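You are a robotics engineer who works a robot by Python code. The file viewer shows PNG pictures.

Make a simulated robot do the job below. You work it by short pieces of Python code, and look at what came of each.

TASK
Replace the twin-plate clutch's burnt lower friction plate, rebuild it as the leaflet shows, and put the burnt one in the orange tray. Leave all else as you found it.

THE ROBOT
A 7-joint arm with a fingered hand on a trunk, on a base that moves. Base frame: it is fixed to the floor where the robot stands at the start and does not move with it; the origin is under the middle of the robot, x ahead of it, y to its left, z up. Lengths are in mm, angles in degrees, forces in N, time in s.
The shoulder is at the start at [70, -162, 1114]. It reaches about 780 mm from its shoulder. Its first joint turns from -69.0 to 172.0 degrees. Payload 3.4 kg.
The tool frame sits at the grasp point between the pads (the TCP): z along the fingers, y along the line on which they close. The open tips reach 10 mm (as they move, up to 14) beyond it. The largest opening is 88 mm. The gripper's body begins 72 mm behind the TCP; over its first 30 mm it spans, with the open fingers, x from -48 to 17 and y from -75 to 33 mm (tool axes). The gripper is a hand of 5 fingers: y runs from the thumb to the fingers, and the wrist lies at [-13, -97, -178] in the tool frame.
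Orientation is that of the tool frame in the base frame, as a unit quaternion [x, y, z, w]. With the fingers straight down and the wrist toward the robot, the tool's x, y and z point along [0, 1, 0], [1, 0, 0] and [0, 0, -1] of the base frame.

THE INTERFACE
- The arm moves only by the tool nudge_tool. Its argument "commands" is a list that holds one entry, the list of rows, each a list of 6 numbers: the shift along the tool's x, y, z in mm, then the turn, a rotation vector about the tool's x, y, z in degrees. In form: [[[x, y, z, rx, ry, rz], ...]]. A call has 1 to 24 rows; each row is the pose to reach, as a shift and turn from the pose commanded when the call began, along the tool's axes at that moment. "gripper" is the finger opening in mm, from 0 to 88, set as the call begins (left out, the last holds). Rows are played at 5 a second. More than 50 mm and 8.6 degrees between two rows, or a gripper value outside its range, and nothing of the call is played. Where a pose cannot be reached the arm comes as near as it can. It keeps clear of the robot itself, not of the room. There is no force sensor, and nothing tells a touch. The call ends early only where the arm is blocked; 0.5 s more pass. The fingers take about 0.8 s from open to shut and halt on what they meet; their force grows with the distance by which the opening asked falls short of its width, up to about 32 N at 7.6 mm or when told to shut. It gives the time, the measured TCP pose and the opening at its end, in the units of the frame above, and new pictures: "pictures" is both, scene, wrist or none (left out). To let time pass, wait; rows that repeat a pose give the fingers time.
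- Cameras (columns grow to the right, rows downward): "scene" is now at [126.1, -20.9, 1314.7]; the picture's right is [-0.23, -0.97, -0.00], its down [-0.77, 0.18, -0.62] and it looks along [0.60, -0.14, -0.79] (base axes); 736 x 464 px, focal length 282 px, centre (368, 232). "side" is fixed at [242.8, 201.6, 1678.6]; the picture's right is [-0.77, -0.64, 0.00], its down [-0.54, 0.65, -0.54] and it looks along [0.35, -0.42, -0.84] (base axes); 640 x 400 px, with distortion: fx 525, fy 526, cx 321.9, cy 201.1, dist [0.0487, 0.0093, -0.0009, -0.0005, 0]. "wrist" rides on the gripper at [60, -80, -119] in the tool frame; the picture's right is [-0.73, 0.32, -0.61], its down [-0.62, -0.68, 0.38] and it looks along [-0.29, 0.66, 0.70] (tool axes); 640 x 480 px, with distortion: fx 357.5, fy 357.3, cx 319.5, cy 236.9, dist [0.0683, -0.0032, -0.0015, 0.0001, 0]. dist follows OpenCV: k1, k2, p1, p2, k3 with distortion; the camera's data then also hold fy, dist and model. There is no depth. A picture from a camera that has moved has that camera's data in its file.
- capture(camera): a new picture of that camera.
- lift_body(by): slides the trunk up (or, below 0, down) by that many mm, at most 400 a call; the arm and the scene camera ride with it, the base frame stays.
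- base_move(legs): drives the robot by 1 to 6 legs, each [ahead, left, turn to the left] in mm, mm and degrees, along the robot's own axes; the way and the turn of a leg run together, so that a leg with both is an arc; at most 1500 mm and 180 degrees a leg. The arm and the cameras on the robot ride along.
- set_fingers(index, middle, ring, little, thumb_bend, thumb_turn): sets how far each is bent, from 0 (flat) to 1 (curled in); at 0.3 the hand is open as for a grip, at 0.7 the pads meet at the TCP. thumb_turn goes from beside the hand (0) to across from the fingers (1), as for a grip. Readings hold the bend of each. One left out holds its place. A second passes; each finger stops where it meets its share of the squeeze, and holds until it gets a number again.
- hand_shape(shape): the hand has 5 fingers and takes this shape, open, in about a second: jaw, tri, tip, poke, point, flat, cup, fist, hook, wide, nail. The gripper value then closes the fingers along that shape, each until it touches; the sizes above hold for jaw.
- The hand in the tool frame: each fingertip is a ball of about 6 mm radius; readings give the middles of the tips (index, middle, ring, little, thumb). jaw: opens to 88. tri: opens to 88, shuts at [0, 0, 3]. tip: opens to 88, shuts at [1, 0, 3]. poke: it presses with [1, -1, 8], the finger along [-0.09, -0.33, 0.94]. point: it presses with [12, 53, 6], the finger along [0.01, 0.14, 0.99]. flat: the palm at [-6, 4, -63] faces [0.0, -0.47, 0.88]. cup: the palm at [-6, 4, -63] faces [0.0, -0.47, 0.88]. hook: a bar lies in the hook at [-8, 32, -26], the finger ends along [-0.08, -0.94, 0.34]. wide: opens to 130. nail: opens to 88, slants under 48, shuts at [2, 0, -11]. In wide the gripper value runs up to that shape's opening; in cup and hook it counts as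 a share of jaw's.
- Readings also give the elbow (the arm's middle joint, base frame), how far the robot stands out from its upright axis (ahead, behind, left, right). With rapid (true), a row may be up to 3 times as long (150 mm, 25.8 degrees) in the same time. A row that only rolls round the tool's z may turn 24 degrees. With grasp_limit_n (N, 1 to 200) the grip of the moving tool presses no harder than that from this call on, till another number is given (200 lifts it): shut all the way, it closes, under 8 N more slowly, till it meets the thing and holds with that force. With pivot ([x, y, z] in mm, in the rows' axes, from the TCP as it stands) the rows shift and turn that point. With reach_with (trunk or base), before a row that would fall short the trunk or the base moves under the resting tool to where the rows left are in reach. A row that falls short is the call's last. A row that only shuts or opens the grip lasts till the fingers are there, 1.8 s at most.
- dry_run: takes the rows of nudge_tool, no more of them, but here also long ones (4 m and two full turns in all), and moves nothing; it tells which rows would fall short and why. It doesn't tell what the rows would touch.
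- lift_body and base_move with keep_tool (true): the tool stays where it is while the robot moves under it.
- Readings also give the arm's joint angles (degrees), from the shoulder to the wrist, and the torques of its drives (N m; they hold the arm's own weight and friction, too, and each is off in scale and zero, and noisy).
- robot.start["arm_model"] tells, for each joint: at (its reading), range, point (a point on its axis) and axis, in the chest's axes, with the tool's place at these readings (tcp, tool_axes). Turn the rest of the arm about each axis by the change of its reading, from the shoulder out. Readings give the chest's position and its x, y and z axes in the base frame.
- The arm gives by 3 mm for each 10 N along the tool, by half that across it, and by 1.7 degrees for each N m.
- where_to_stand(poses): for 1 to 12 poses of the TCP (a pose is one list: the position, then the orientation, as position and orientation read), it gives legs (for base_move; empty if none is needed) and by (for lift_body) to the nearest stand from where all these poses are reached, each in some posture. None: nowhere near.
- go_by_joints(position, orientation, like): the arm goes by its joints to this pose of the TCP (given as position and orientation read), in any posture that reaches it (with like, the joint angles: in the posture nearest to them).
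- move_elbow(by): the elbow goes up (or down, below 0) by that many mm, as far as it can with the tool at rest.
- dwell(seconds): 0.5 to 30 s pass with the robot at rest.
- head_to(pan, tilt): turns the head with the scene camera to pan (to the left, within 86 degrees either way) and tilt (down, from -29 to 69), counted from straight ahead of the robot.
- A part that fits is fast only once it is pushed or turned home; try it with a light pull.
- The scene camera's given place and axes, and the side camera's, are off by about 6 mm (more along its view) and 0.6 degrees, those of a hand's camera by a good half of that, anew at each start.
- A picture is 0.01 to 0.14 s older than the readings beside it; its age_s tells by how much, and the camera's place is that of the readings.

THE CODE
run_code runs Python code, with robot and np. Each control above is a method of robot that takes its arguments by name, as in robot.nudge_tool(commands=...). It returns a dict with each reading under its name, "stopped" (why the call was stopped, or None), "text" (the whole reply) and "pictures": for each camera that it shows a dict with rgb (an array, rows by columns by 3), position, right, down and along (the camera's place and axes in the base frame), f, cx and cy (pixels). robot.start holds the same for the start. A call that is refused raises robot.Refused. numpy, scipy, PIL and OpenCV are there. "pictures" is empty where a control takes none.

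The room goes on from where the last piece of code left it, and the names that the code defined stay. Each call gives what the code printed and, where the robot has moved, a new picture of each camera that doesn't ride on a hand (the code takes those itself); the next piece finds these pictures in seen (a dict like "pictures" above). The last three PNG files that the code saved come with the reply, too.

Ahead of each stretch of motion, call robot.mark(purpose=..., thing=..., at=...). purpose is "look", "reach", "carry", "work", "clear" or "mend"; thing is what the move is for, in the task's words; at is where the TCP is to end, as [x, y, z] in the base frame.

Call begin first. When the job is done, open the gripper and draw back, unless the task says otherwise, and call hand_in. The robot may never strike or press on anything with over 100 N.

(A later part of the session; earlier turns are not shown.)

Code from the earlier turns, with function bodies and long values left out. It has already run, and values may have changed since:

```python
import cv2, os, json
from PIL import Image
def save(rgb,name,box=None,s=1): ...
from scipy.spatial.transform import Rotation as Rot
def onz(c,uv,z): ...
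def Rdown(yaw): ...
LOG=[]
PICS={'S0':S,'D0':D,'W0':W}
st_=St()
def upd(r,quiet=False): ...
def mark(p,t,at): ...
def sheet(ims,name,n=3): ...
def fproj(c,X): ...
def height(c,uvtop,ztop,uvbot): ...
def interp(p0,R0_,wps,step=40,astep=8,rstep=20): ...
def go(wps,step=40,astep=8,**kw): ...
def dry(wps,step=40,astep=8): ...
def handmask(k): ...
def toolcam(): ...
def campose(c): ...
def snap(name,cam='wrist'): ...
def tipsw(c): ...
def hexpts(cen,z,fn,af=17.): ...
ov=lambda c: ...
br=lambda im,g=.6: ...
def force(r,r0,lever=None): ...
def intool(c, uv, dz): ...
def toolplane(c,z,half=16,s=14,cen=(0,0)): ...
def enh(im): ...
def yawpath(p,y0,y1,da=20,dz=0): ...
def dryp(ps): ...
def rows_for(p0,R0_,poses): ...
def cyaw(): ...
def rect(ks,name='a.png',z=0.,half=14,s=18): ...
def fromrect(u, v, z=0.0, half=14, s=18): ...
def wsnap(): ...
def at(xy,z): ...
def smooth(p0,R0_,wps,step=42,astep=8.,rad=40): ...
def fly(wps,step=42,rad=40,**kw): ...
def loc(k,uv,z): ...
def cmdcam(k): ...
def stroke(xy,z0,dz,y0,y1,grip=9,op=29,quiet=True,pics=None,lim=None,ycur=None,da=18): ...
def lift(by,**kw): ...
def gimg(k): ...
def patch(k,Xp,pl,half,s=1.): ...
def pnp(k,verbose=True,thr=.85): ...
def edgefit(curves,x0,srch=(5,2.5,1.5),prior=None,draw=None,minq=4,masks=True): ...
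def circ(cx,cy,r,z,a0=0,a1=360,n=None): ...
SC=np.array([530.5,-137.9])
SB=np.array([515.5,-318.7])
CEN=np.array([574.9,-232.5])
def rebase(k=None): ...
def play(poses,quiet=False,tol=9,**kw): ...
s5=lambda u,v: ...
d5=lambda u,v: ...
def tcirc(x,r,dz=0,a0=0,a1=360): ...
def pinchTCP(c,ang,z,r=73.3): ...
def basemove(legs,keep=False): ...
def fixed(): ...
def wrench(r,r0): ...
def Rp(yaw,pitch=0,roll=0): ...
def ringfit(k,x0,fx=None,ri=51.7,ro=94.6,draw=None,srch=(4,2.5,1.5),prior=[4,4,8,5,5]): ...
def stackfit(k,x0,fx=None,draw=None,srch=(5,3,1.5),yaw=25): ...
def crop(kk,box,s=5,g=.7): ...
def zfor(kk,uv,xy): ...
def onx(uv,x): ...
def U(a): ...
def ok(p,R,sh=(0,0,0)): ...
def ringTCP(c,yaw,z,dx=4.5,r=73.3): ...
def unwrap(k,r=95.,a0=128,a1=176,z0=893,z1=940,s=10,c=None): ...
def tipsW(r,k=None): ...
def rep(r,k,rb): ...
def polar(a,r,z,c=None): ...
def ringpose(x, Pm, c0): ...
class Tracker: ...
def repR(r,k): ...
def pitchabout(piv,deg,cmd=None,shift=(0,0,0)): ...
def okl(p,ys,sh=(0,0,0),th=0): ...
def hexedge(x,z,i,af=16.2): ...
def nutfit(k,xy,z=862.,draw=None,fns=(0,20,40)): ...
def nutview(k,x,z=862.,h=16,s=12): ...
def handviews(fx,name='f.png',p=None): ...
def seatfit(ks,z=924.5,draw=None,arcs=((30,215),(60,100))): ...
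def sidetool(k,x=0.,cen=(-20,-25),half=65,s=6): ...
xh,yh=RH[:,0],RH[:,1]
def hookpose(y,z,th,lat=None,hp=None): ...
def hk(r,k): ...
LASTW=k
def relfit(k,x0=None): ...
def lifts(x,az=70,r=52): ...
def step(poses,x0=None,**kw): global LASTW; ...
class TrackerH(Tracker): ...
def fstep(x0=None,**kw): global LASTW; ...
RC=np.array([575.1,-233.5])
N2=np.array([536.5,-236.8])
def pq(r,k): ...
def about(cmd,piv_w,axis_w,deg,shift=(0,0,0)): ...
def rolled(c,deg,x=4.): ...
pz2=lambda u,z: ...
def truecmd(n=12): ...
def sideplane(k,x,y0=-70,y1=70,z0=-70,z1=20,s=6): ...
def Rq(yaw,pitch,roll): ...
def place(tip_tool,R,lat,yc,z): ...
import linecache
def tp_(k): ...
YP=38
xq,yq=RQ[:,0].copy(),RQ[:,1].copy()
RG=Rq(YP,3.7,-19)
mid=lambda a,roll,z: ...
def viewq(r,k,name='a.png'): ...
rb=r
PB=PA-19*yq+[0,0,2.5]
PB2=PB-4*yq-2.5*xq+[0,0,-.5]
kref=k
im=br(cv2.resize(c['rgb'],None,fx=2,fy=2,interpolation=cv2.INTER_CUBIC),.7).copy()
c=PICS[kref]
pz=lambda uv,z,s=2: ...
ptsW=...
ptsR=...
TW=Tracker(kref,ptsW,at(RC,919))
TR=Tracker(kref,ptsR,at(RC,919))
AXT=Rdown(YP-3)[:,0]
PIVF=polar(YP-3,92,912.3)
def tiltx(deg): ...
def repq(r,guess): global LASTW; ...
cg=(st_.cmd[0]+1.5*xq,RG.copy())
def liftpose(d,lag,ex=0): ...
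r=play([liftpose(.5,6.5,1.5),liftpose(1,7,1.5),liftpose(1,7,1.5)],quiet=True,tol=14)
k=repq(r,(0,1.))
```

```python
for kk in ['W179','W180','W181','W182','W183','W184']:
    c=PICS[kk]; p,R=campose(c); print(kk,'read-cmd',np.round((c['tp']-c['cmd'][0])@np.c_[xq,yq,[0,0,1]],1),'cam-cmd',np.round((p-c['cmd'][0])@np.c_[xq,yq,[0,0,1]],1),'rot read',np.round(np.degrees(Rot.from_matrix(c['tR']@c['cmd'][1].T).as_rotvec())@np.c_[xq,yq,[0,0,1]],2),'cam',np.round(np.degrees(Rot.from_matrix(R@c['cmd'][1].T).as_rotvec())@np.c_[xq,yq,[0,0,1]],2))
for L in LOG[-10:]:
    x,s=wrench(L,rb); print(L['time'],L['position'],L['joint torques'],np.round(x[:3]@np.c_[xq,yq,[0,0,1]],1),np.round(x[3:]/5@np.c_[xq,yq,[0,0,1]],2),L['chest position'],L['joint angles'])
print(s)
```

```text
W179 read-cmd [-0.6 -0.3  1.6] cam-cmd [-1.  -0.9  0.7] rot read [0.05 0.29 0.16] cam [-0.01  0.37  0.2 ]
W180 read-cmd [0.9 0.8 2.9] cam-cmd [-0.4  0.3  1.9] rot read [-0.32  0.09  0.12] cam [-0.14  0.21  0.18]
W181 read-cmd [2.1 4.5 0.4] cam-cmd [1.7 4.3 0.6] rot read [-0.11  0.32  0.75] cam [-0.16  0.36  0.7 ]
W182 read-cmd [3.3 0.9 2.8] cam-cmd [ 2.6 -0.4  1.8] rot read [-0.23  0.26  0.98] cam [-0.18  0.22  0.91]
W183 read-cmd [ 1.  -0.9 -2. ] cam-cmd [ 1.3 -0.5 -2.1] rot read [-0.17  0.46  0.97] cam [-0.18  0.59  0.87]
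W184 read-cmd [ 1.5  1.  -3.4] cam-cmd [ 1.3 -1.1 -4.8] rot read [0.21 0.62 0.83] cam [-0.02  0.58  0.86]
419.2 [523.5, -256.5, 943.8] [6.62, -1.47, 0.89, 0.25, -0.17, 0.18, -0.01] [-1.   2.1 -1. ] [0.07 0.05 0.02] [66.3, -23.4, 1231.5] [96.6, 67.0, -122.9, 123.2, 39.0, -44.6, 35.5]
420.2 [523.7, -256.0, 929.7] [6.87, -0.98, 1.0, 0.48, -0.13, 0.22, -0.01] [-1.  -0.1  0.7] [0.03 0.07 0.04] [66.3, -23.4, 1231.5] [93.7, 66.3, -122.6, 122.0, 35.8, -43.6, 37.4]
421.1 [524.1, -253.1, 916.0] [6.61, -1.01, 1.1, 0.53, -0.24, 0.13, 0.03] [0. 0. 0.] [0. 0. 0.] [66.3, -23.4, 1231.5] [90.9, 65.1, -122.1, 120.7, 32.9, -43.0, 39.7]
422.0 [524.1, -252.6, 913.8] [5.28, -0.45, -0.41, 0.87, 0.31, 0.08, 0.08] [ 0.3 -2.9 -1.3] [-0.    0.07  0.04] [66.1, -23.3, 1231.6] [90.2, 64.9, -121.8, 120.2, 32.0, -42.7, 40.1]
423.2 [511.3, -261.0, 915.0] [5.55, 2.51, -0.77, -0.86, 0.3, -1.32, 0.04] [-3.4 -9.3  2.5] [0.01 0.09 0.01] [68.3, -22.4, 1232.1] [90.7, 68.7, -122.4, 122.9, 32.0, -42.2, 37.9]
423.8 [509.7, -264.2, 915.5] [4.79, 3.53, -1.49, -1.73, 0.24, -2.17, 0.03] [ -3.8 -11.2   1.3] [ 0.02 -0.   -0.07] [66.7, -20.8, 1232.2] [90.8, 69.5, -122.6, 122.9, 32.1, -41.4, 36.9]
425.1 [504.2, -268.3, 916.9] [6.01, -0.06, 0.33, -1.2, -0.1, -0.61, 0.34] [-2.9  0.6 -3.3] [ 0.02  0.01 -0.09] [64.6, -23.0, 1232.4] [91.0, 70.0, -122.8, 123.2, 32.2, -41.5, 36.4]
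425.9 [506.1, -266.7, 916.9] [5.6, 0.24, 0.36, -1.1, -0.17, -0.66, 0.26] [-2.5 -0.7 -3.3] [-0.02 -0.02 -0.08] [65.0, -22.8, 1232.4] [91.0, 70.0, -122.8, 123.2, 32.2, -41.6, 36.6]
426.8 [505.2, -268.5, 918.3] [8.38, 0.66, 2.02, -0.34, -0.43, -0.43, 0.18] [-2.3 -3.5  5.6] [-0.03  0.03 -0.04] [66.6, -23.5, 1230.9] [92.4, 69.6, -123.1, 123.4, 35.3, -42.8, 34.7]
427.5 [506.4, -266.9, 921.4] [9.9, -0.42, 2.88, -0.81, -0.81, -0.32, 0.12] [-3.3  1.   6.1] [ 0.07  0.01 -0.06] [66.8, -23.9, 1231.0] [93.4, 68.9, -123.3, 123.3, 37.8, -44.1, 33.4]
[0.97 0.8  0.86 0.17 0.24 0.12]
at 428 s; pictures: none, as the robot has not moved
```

```python
B_=np.c_[xh,yh,[0,0,1]]
idx=[i for i,L in enumerate(LOG) if 326<L['time']<345]; ref=[L for L in LOG if abs(L['time']-338.8)<.06][0]
for i in idx:
    L=LOG[i]; T=tipsW(L); d=T-at([575.3,-232.4],0)
    print(L['time'],np.round(wrench(L,ref)[0][:3]@B_,1),'y',np.round(d@yh,1)[:2],'z',T[:2,2],np.array(L['fingertips'])[:2].tolist())
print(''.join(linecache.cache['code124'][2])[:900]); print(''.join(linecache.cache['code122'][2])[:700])
print('jaw test'); ref=LOG[161]
for i in range(161,172):
    L=LOG[i]; print(L['time'],L['position'],np.round(wrench(L,ref)[0][:3],1),L['finger_gap'],tipsW(L)[[0,1,2,4],2])
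print('first pinch'); ref=LOG[132]
for i in range(132,137):
    L=LOG[i]; print(L['time'],L['position'],np.round(wrench(L,ref)[0][:3],1),np.round(wrench(L,ref)[0][3:]/5,2),L['finger_gap'],tipsW(L)[[0,1,4],2])
```

```text
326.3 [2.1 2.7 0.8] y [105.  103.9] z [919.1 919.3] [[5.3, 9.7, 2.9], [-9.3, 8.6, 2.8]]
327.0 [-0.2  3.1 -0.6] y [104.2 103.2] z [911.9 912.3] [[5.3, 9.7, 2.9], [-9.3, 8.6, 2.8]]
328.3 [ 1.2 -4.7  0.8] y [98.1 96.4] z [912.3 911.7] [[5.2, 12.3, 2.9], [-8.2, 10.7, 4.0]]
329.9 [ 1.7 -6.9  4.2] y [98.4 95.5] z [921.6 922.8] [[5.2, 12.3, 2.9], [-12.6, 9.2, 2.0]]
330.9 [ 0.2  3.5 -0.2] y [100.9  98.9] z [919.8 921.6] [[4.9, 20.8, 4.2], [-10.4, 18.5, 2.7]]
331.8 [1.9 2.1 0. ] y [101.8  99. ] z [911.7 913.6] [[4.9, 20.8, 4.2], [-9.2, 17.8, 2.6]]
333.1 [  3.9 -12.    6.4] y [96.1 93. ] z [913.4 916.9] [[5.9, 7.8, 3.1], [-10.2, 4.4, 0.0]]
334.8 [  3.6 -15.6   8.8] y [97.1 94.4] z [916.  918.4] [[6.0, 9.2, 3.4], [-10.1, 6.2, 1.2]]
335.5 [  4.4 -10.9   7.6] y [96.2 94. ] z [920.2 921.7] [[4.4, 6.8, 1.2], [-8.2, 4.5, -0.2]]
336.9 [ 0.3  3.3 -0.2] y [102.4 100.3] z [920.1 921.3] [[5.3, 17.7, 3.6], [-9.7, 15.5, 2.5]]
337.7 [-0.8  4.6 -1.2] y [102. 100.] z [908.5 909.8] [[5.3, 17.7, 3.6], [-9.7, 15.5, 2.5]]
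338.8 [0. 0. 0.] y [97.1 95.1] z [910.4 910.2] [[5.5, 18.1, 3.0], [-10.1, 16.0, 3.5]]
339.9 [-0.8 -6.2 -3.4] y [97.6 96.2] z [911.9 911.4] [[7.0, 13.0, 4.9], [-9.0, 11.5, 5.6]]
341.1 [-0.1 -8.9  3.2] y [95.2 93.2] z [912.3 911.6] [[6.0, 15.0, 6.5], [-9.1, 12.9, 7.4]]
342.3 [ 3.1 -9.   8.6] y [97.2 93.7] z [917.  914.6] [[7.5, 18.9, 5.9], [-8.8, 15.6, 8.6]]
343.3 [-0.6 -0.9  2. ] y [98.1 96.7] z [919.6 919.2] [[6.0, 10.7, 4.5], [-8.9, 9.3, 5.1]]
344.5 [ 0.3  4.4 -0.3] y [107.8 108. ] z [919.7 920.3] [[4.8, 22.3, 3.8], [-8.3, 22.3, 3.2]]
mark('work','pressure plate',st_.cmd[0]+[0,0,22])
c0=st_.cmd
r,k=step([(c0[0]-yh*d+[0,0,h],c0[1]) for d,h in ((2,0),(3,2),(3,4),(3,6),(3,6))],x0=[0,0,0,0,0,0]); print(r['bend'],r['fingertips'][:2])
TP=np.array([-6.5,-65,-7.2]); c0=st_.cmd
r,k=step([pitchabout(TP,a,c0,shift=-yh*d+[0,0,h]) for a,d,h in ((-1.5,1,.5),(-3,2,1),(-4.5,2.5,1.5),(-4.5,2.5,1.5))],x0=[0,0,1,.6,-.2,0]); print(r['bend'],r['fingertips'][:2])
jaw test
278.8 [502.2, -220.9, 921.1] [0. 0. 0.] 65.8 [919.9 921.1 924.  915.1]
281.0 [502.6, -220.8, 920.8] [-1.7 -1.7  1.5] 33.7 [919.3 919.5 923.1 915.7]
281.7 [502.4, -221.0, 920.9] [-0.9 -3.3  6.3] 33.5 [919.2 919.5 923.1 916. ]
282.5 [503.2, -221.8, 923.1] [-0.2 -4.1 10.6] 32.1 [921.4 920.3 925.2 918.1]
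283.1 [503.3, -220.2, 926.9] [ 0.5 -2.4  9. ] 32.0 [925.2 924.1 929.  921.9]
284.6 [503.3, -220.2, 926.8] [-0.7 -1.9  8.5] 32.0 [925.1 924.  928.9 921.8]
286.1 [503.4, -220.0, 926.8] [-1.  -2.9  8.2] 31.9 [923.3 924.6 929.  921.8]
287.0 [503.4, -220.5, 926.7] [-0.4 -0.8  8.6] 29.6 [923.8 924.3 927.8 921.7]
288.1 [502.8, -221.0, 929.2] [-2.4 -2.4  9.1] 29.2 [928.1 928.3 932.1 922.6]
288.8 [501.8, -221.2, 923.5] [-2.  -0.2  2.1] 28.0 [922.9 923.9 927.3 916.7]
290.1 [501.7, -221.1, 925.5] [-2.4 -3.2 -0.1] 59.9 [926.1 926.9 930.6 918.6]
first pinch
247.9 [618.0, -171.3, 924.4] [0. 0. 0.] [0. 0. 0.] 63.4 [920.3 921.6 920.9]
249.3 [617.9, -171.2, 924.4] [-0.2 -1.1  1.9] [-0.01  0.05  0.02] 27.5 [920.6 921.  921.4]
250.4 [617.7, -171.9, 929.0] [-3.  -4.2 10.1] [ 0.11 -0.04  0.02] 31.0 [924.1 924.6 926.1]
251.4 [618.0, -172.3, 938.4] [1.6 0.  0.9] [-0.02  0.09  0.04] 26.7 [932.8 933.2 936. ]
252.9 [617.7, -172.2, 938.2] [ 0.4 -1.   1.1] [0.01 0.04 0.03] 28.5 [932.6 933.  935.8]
at 428 s; pictures: none, as the robot has not moved
```

```python
cg=(cg[0]+.5*xq,RG.copy())
dn=liftpose(0,-3.,1.8)
r=go([dn],step=3,quiet=True,tol=14,grasp_limit_n=200); k=repq(r,(0,))
r=upd(robot.set_fingers(thumb_bend=.95),True); r=upd(robot.dwell(seconds=.5),True); k=repq(r,(0,)); print(r['position']-st_.cmd[0])
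save(br(PICS[k]['rgb'],.6),'a.png',s=2)
```

```text
W185 lag [ 1.4 -1.7 -4.2] F [-2.3 -0.  -8.6] | i,m,r,t lat [33.8 15.4 -8.  13.9] yc [ -5.  -14.3  49.   97.7] z [924.5 926.7 919.4 914.2] bend [0.01, 0.0, 0.5, 0.0, 0.07, 1.0] t 428.9
   ring [ 0.26  0.07 -0.03  0.13 -0.14  0.21] 0.054 0.088 lift: pinch -0.2 nut -0.2 far 0.3 | ringf,thumb on ring z [919.6 914.6] rho [49.9 99. ] [[-26.0, 26.1, 3.1], [-1.5, -21.6, 4.7]]
W186 lag [-2.3 -3.7 -3.2] F [-2.6 -8.4 -4.6] | i,m,r,t lat [33.2 15.  -8.5  9. ] yc [ -9.2 -18.7  48.9 119.1] z [923.5 924.7 919.6 919.2] bend [0.01, 0.0, 0.54, 0.0, 0.33, 1.0] t 430.2
   ring [-0.1  -0.09 -0.05  0.12 -0.01  0.23] 0.057 0.106 lift: pinch -0.1 nut -0.1 far 0.1 | ringf,thumb on ring z [919.7 919.4] rho [ 49.5 119.4] [[-26.0, 22.0, 2.3], [-6.4, -47.7, 2.4]]
[2.35 5.04 3.63]
at 430 s; pictures: scene, side, a.png
```

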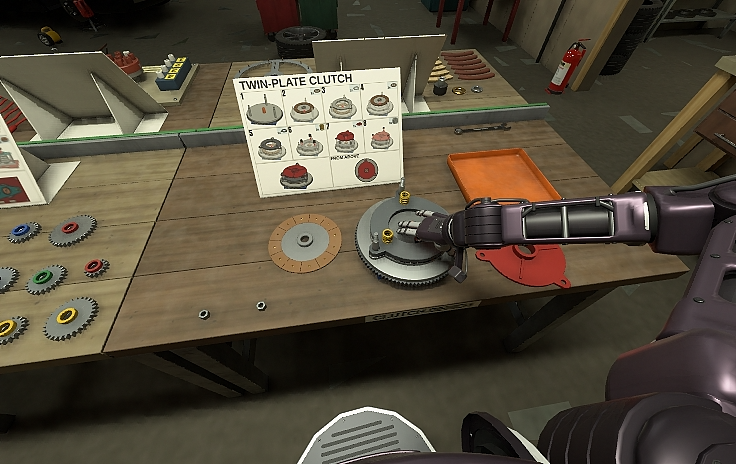

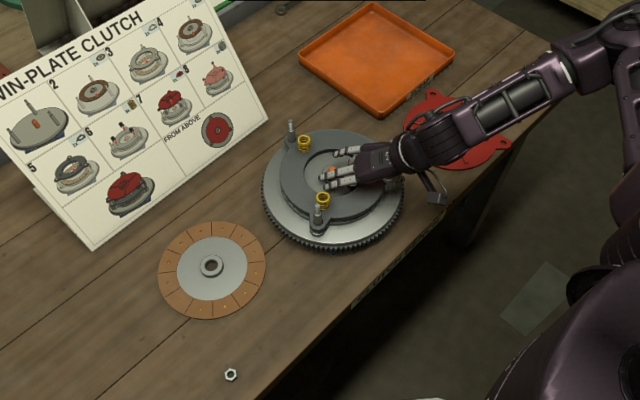

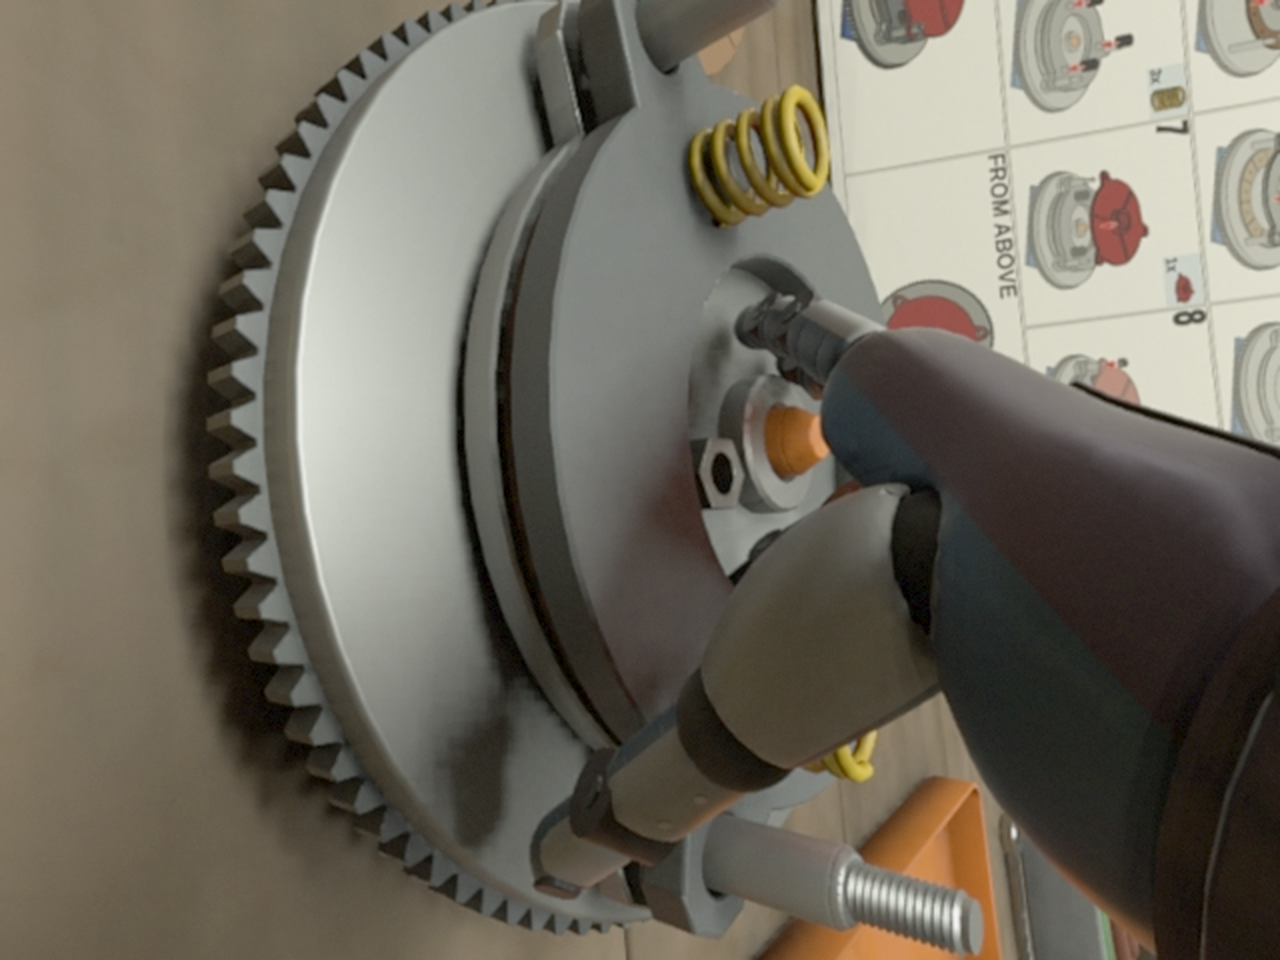

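```python
for i in range(3):
    r=upd(robot.dwell(seconds=.7),True); print(r['time'],r['bend'],r['fingertips'][4],r['fingertips'][2],np.round(force(r,rb)[0]@np.c_[xq,yq,[0,0,1]],1))
    if r['fingertips'][4][1]>-22: break
k=repq(r,(0,)); save(br(PICS[k]['rgb'],.6),'a.png',s=2)
```

```text
430.9 [0.01, 0.0, 0.54, 0.0, 0.33, 1.0] [-5.8, -48.3, 0.9] [-26.0, 22.0, 2.3] [-3.  -7.9 -5. ]
431.6 [0.01, 0.0, 0.54, 0.0, 0.33, 1.0] [-5.8, -48.3, 0.9] [-26.0, 22.0, 2.3] [-2.6 -9.  -4.3]
432.3 [0.01, 0.0, 0.54, 0.0, 0.33, 1.0] [-5.8, -48.3, 0.9] [-26.0, 22.0, 2.3] [-2.7 -8.3 -4.4]
W187 lag [-2.3 -3.7 -3.2] F [-2.7 -8.3 -4.4] | i,m,r,t lat [33.2 15.  -8.5 10. ] yc [ -9.  -18.5  48.9 119.7] z [923.5 924.7 919.6 920.5] bend [0.01, 0.0, 0.54, 0.0, 0.33, 1.0] t 432.3
   ring [-0.27 -0.18  0.04  0.1   0.05  0.25] 0.062 0.105 lift: pinch 0.0 nut 0.1 far 0.1 | ringf,thumb on ring z [919.6 920.5] rho [ 49.3 119.8] [[-26.0, 22.0, 2.3], [-5.8, -48.3, 0.9]]
at 432 s; pictures: scene, side, a.png
```

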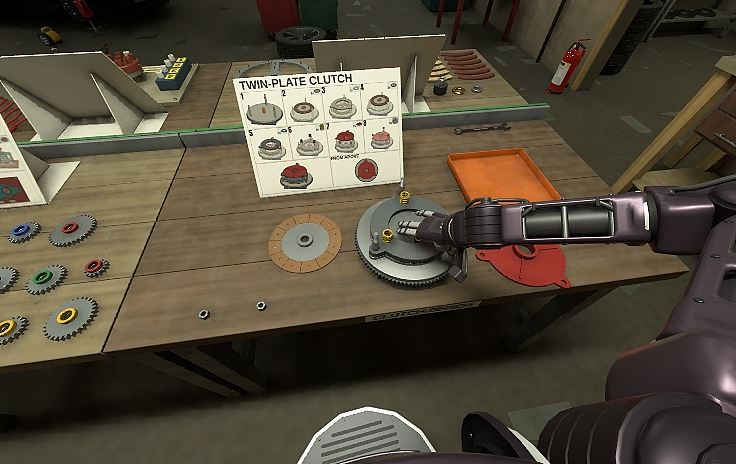

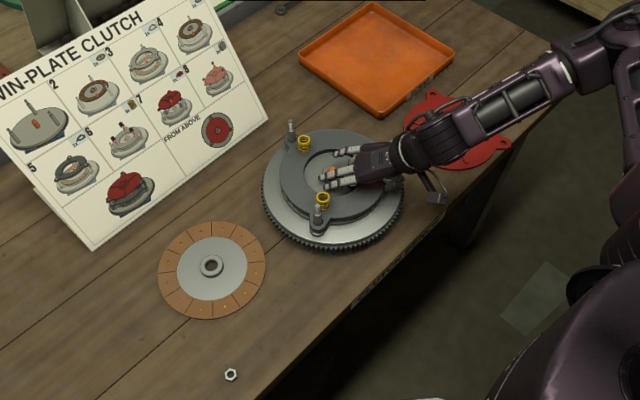

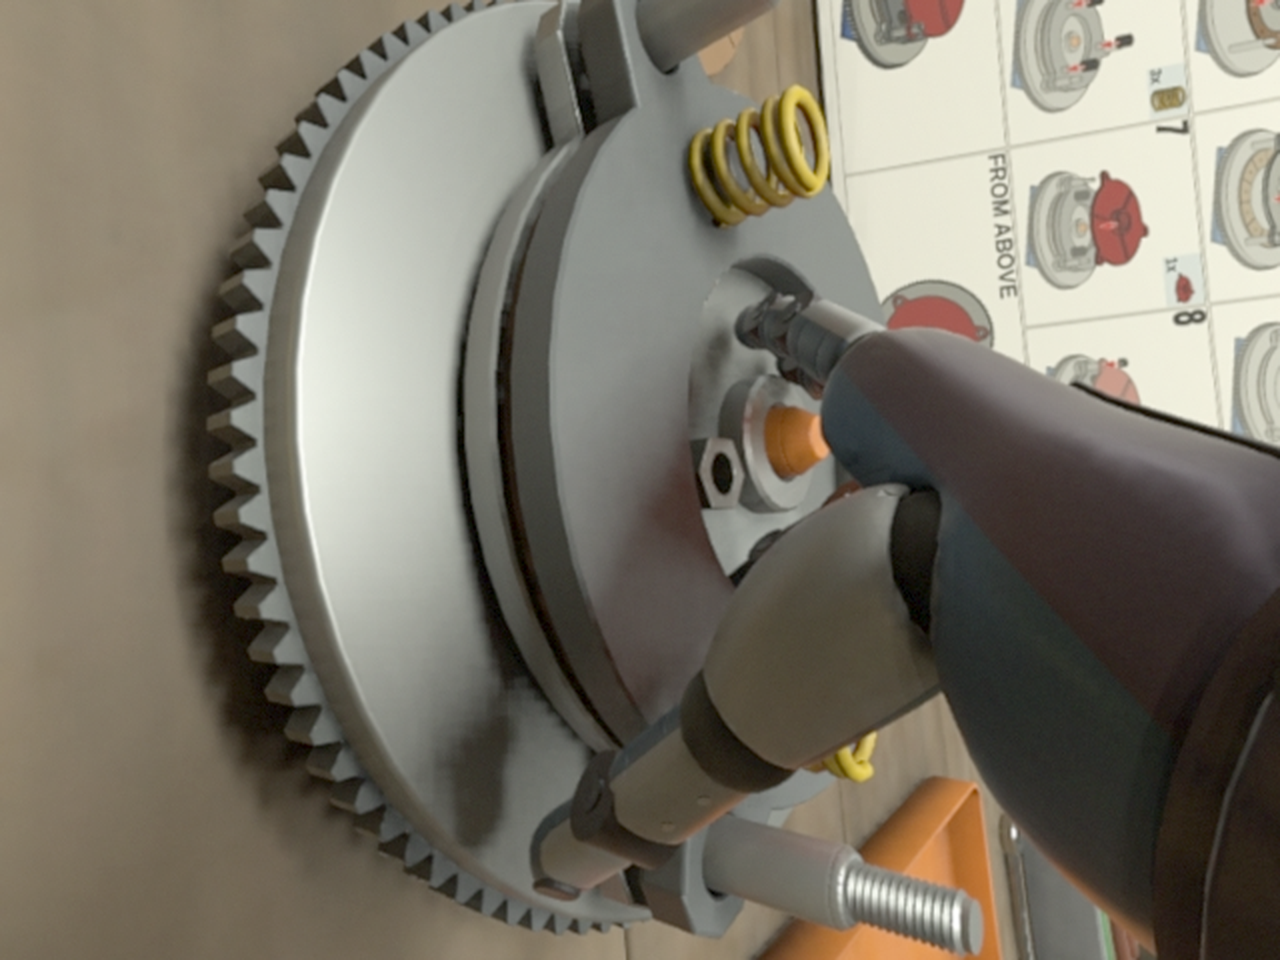

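```python
r=go([liftpose(0,-2.5,-5.5)],step=3,astep=4,quiet=True,tol=14)
r=upd(robot.set_fingers(thumb_bend=.86),True); k=repq(r,(0,)); save(br(PICS[k]['rgb'],.6),'a.png',s=2)
```

```text
W188 lag [ 6.3  2.3 -3.5] F [-2.4  9.2 -7.3] | i,m,r,t lat [33.1 14.9 -8.4 14.2] yc [ 2.3 -6.9 49.6 92.9] z [930.1 932.4 918.6 908.9] bend [0.0, 0.0, 0.45, 0.0, 0.81, 1.0] t 434.3
   ring [ 1.05 -0.11  0.01 -0.1   0.13 -0.33] 0.086 0.135 lift: pinch 0.2 nut 0.1 far -0.3 | ringf,thumb on ring z [918.4 908.6] rho [51.  94.8] [[-26.0, 32.1, 3.5], [-1.6, -11.2, 4.0]]
at 434 s; pictures: scene, side, a.png
```

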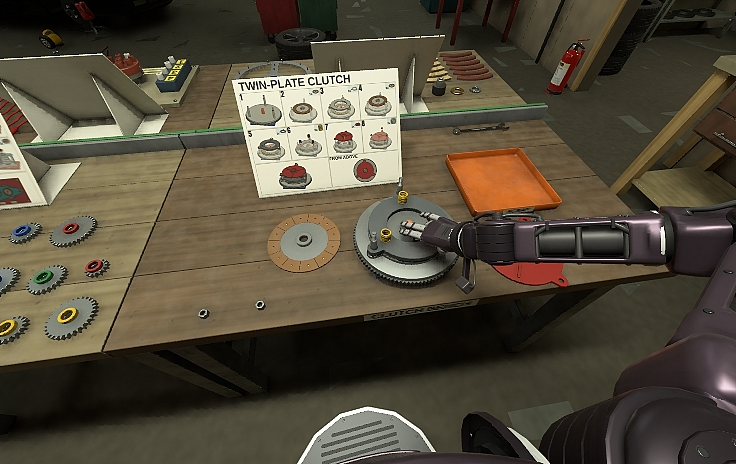

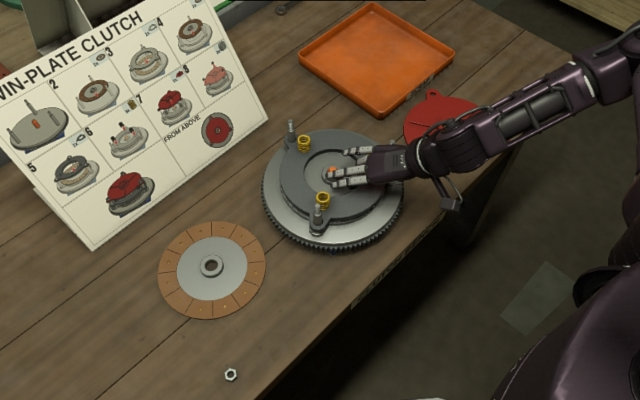

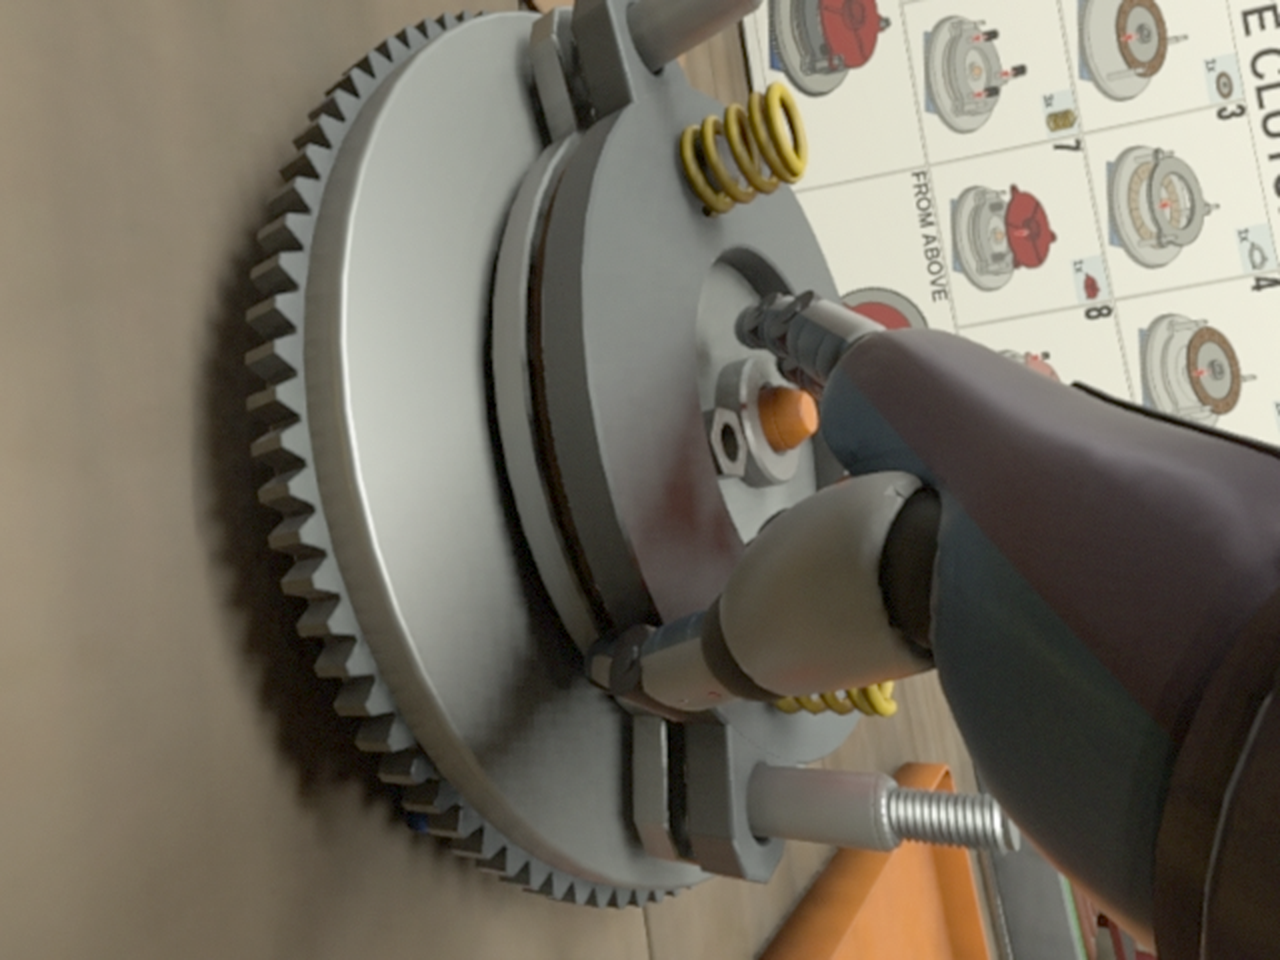

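```python
mark('work','pressure ring',liftpose(5.4,6)[0])
r=play([liftpose(0,0,-5.),liftpose(0,2,-4.),liftpose(0,3.5,-3.),liftpose(0,3.5,-3.)],quiet=True,tol=16); k=repq(r,(0,.7))
r=play([liftpose(0,5,-2.),liftpose(.4,5.5,-1.5),liftpose(.4,5.5,-1.5)],quiet=True,tol=16); k=repq(r,(0,1.))
save(br(PICS[k]['rgb'],.6),'a.png',s=2)
```

```text
W189 lag [6.4 3.  2.1] F [-3.7 10.7 -0.5] | i,m,r,t lat [32.7 14.4 -8.6 13.7] yc [ 2.4 -6.8 49.6 90.3] z [928.7 930.6 918.8 912. ] bend [0.0, 0.0, 0.44, 0.0, 0.77, 1.0] t 435.4
   ring [ 1.69  0.39  0.82 -0.26  0.39 -0.4 ] 0.079 0.112 lift: pinch 1.2 nut 1.2 far 0.1 | ringf,thumb on ring z [917.6 910.4] rho [51.8 92.9] [[-25.7, 32.6, 3.4], [-2.0, -7.9, 2.9]]
W190 lag [6.2 3.4 4.7] F [-3.3 10.   5. ] | i,m,r,t lat [32.5 14.2 -8.9 15.4] yc [ 2.3 -7.  49.6 90.7] z [927.8 929.3 919.2 912.1] bend [0.0, 0.0, 0.44, 0.0, 0.77, 1.0] t 436.2
   ring [ 1.49  0.56  1.43 -0.46  0.46 -0.44] 0.064 0.106 lift: pinch 2.0 nut 1.9 far 0.4 | ringf,thumb on ring z [917.2 909.6] rho [51.8 93.5] [[-25.7, 32.6, 3.4], [0.6, -7.9, 3.5]]
at 436 s; pictures: scene, side, a.png
```

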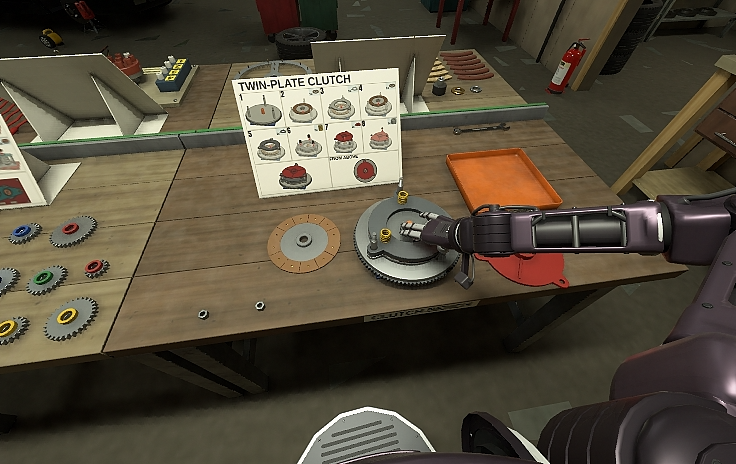

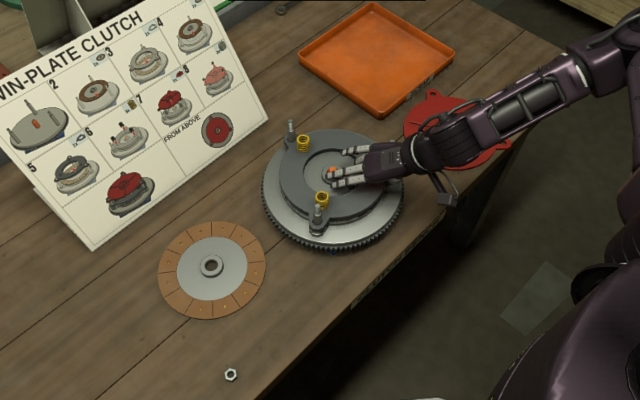

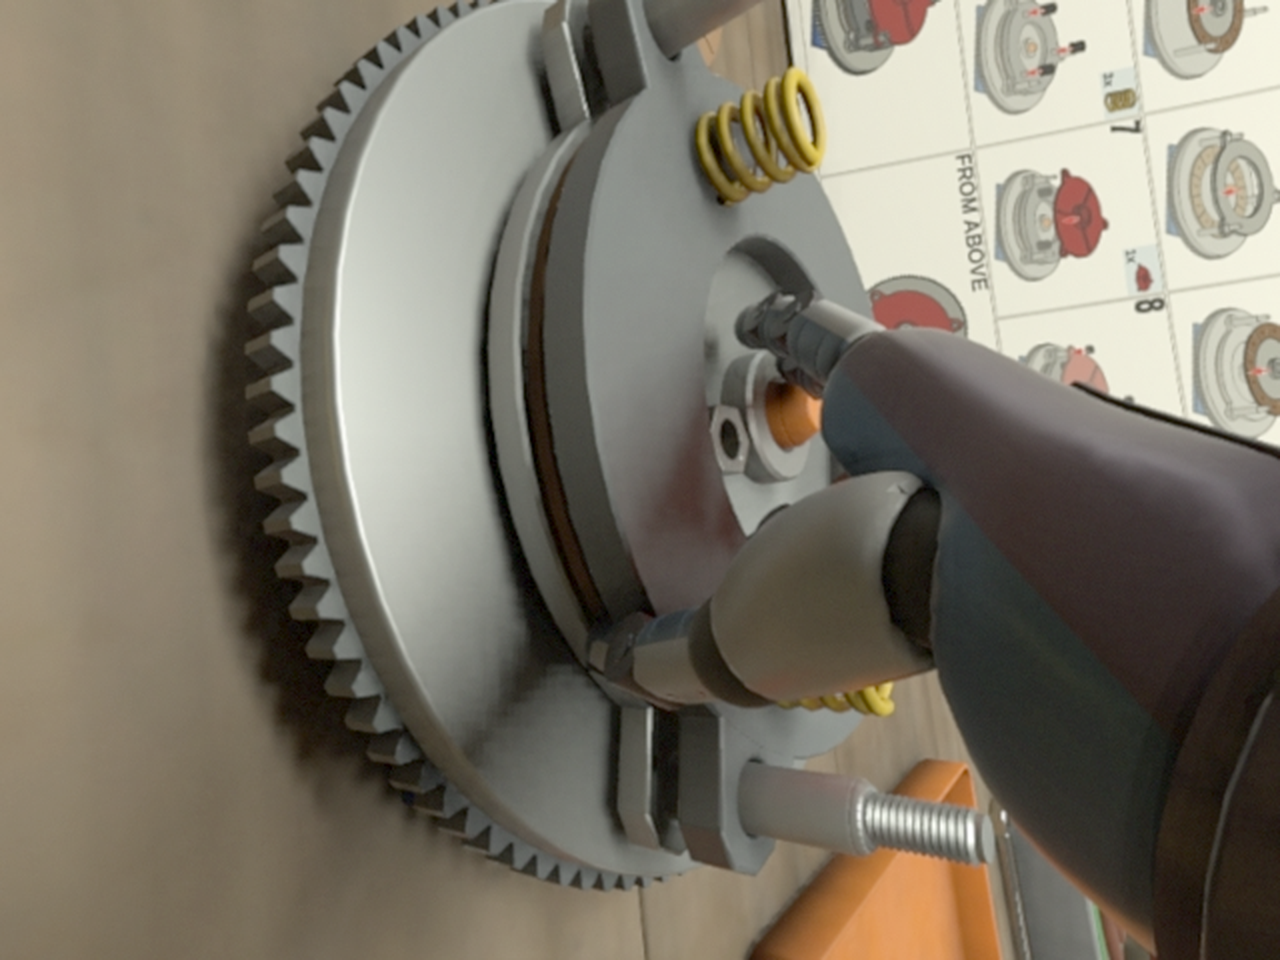

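```python
r=play([liftpose(1.,6.5,-1.5),liftpose(1.7,7.,-1.5),liftpose(2.4,7.3,-1.5),liftpose(3.,7.5,-1.5),liftpose(3.,7.5,-1.5)],quiet=True,tol=16); k=repq(r,(1.,2.,3.))
save(br(PICS[k]['rgb'],.6),'a.png',s=2)
sheet([unwrap(kk,92.,150,205,893,940) for kk in ('W188',k)],'b.png',2)
```

```text
W191 lag [6.8 3.9 7.1] F [-2.6  8.6 10.5] | i,m,r,t lat [32.5 14.3 -8.2 15.3] yc [ 2.3 -7.2 48.3 91.9] z [931.2 932.2 924.7 920. ] bend [0.0, 0.0, 0.44, 0.0, 0.77, 1.0] t 437.4
   ring [ 0.79  0.85  5.11 -1.58  1.93 -0.35] 0.068 0.11 lift: pinch 7.4 nut 7.1 far 1.1 | ringf,thumb on ring z [917.4 910.9] rho [50.1 94. ] [[-25.1, 34.2, 3.0], [0.5, -8.5, 3.3]]
at 437 s; pictures: scene, side, a.png, b.png
```

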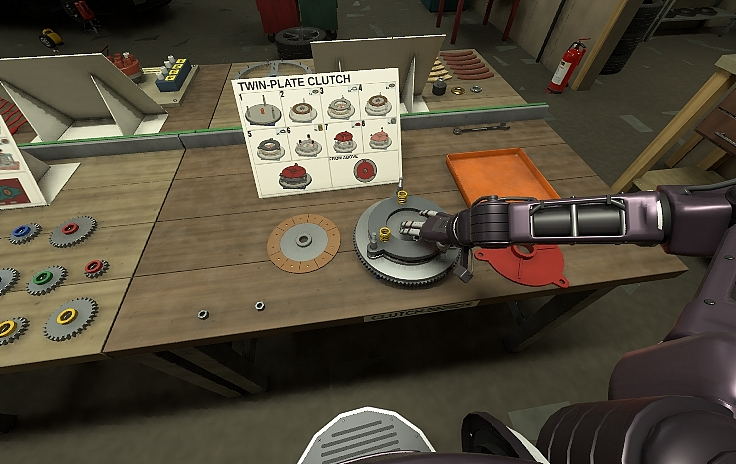

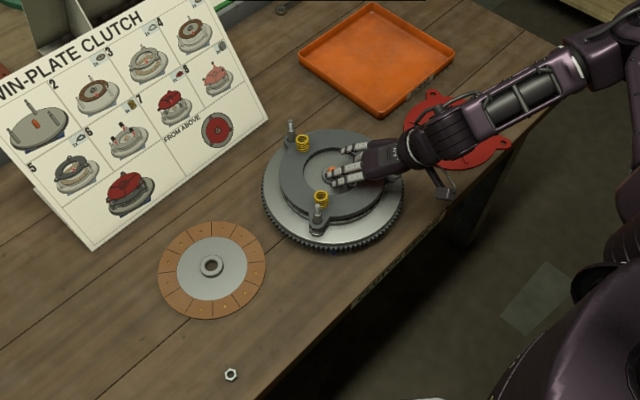

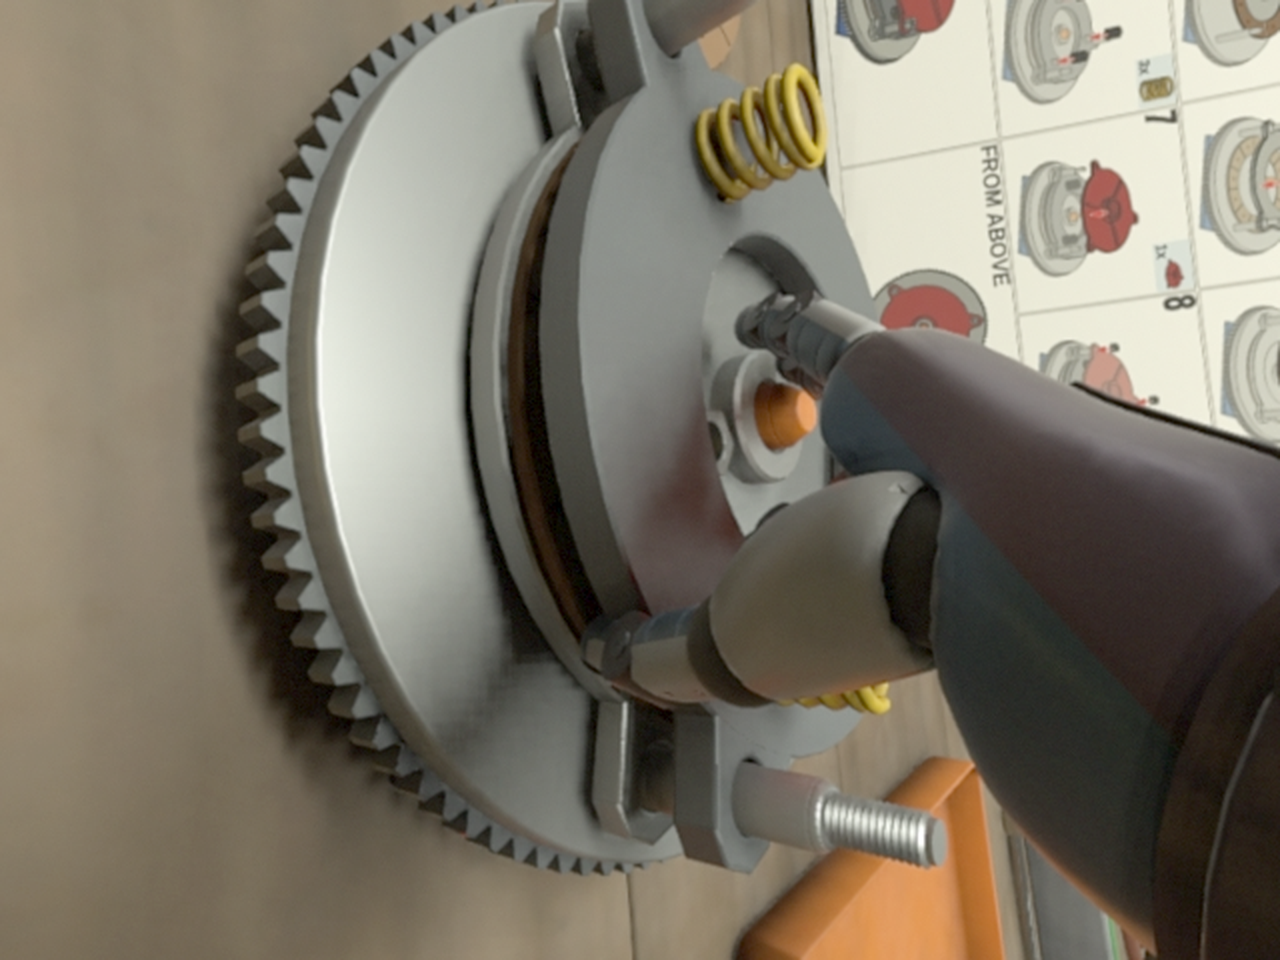

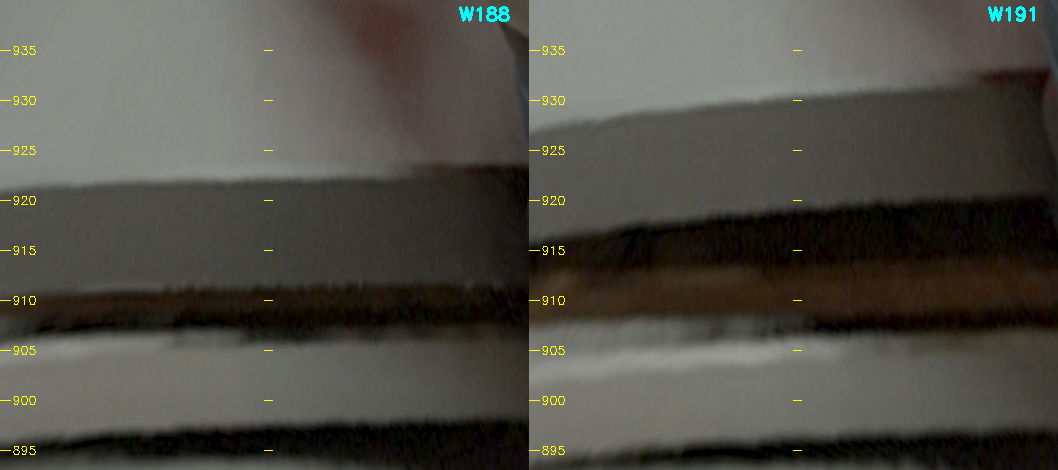

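```python
r=play([liftpose(3.7,7.7,-1.5),liftpose(4.4,7.9,-1.5),liftpose(5.,8,-1.5),liftpose(5.5,8,-1.5),liftpose(5.5,8,-1.5)],quiet=True,tol=18); k=repq(r,(3.,4.,5.))
save(br(PICS[k]['rgb'],.6),'a.png',s=2)
sheet([unwrap(kk,95.,150,205,893,945) for kk in ('W188',k)],'b.png',2)
```

```text
W192 lag [7.8 4.6 6.4] F [-5.3 13.9  7.3] | i,m,r,t lat [32.8 14.5 -8.1 14.9] yc [ 2.7 -6.9 48.8 93.7] z [936.1 936.7 931.7 928. ] bend [0.0, 0.0, 0.44, 0.0, 0.77, 1.0] t 438.6
   ring [ 0.04  0.67  9.32 -2.49  4.55 -0.36] 0.089 0.127 lift: pinch 14.0 nut 13.7 far 1.1 | ringf,thumb on ring z [918.1 910.1] rho [50.1 94.8] [[-25.1, 34.2, 3.0], [0.3, -9.5, 4.5]]
at 439 s; pictures: scene, side, a.png, b.png
```

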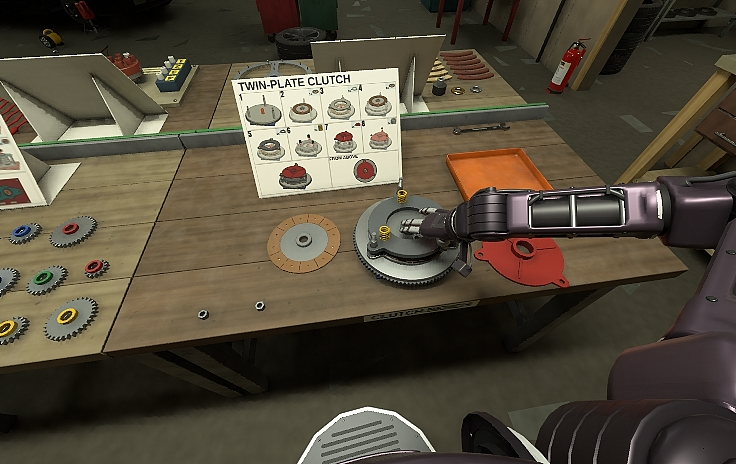

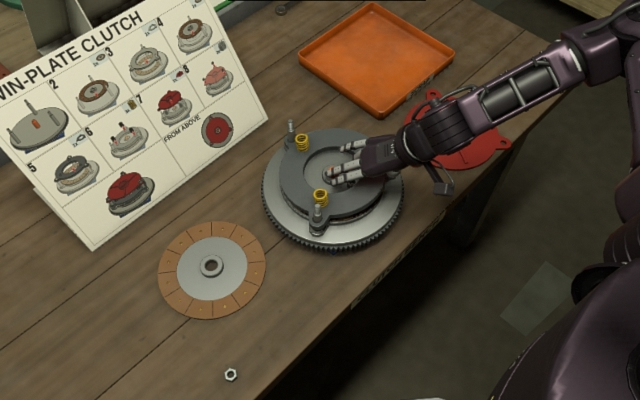

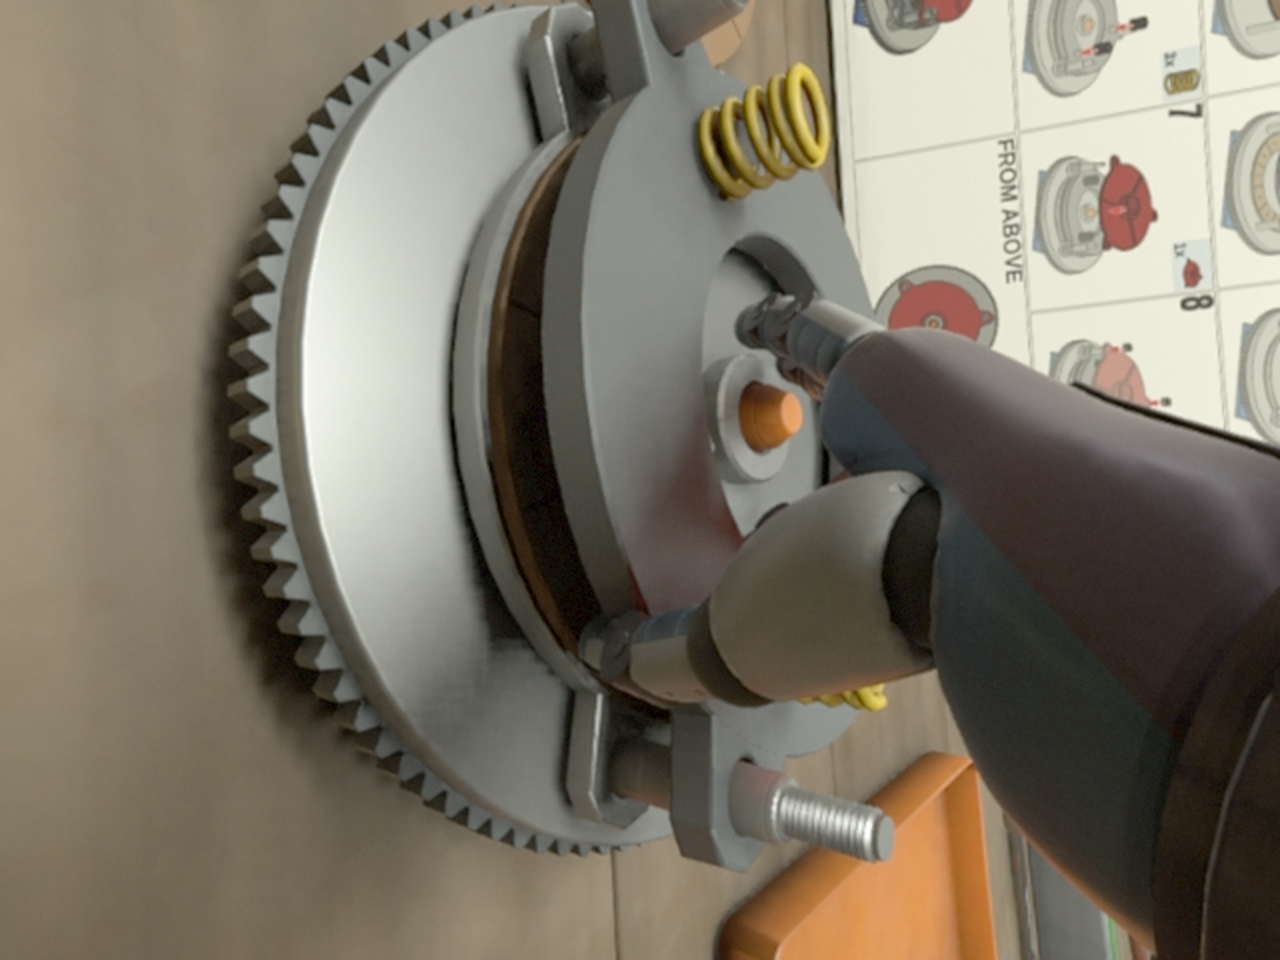

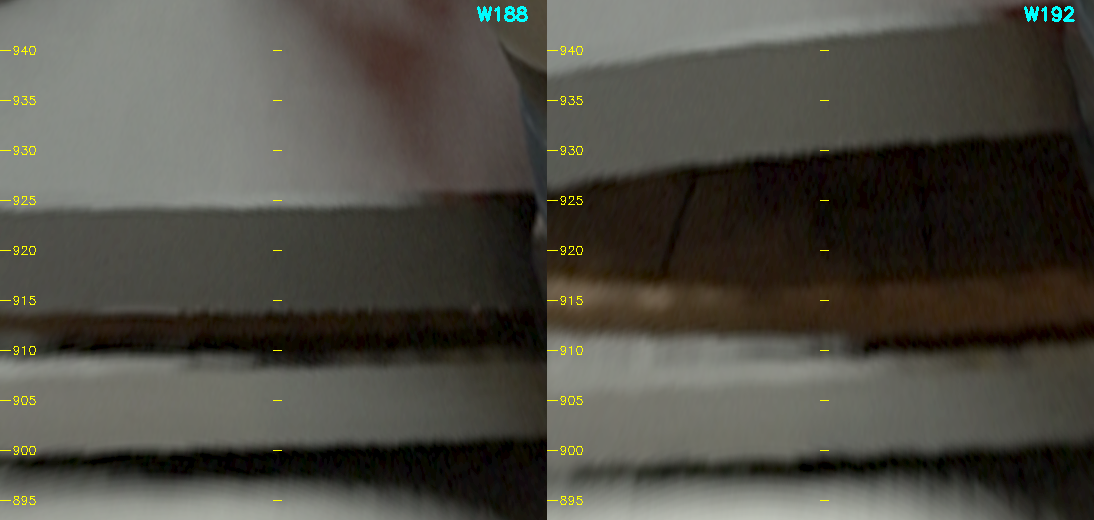

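```python
tab={.01:(9.6,80,-19.7),.05:(9.3,76.1,-16.2),.15:(7.3,66,-7.5),.2:(6.5,61,-3.5),.26:(5.6,53.9,.5),.32:(5.6,47.4,2.7),.43:(4.8,36.3,4)}
p,R=campose(PICS[k])
for b,t in tab.items():
    w=p+R@np.array(t)-at(RC,0); print(b,np.round([w@xq,-w@yq,w[2]],1))
for kk in ('W179','W181','W186'): print(kk,nutfit(kk,N2,924.3,fns=(25,)))
print((at(N2,0)-at(RC,0))@np.c_[xq,-yq])
sheet([nutview(kk,[*N2,25],924.3) for kk in ('W179','W163','W171')],'a.png',3)
```

```text
0.01 [ 32.7   2.7 936.1]
0.05 [ 31.3   6.9 933.4]
0.15 [ 26.5  17.9 927.2]
0.2 [ 24.4  23.3 924.3]
0.26 [ 22.1  30.7 921.8]
0.32 [ 21.3  37.4 920.6]
0.43 [ 20.   48.5 921. ]
W179 (array([ 535.9, -237.8,   25.2]), 4.5)
W181 (array([ 534.9, -237.3,   24.9]), 4.51)
W186 (array([ 535.3, -237.6,   25.6]), 4.72)
[21.16 32.45]
at 439 s; pictures: a.png
```

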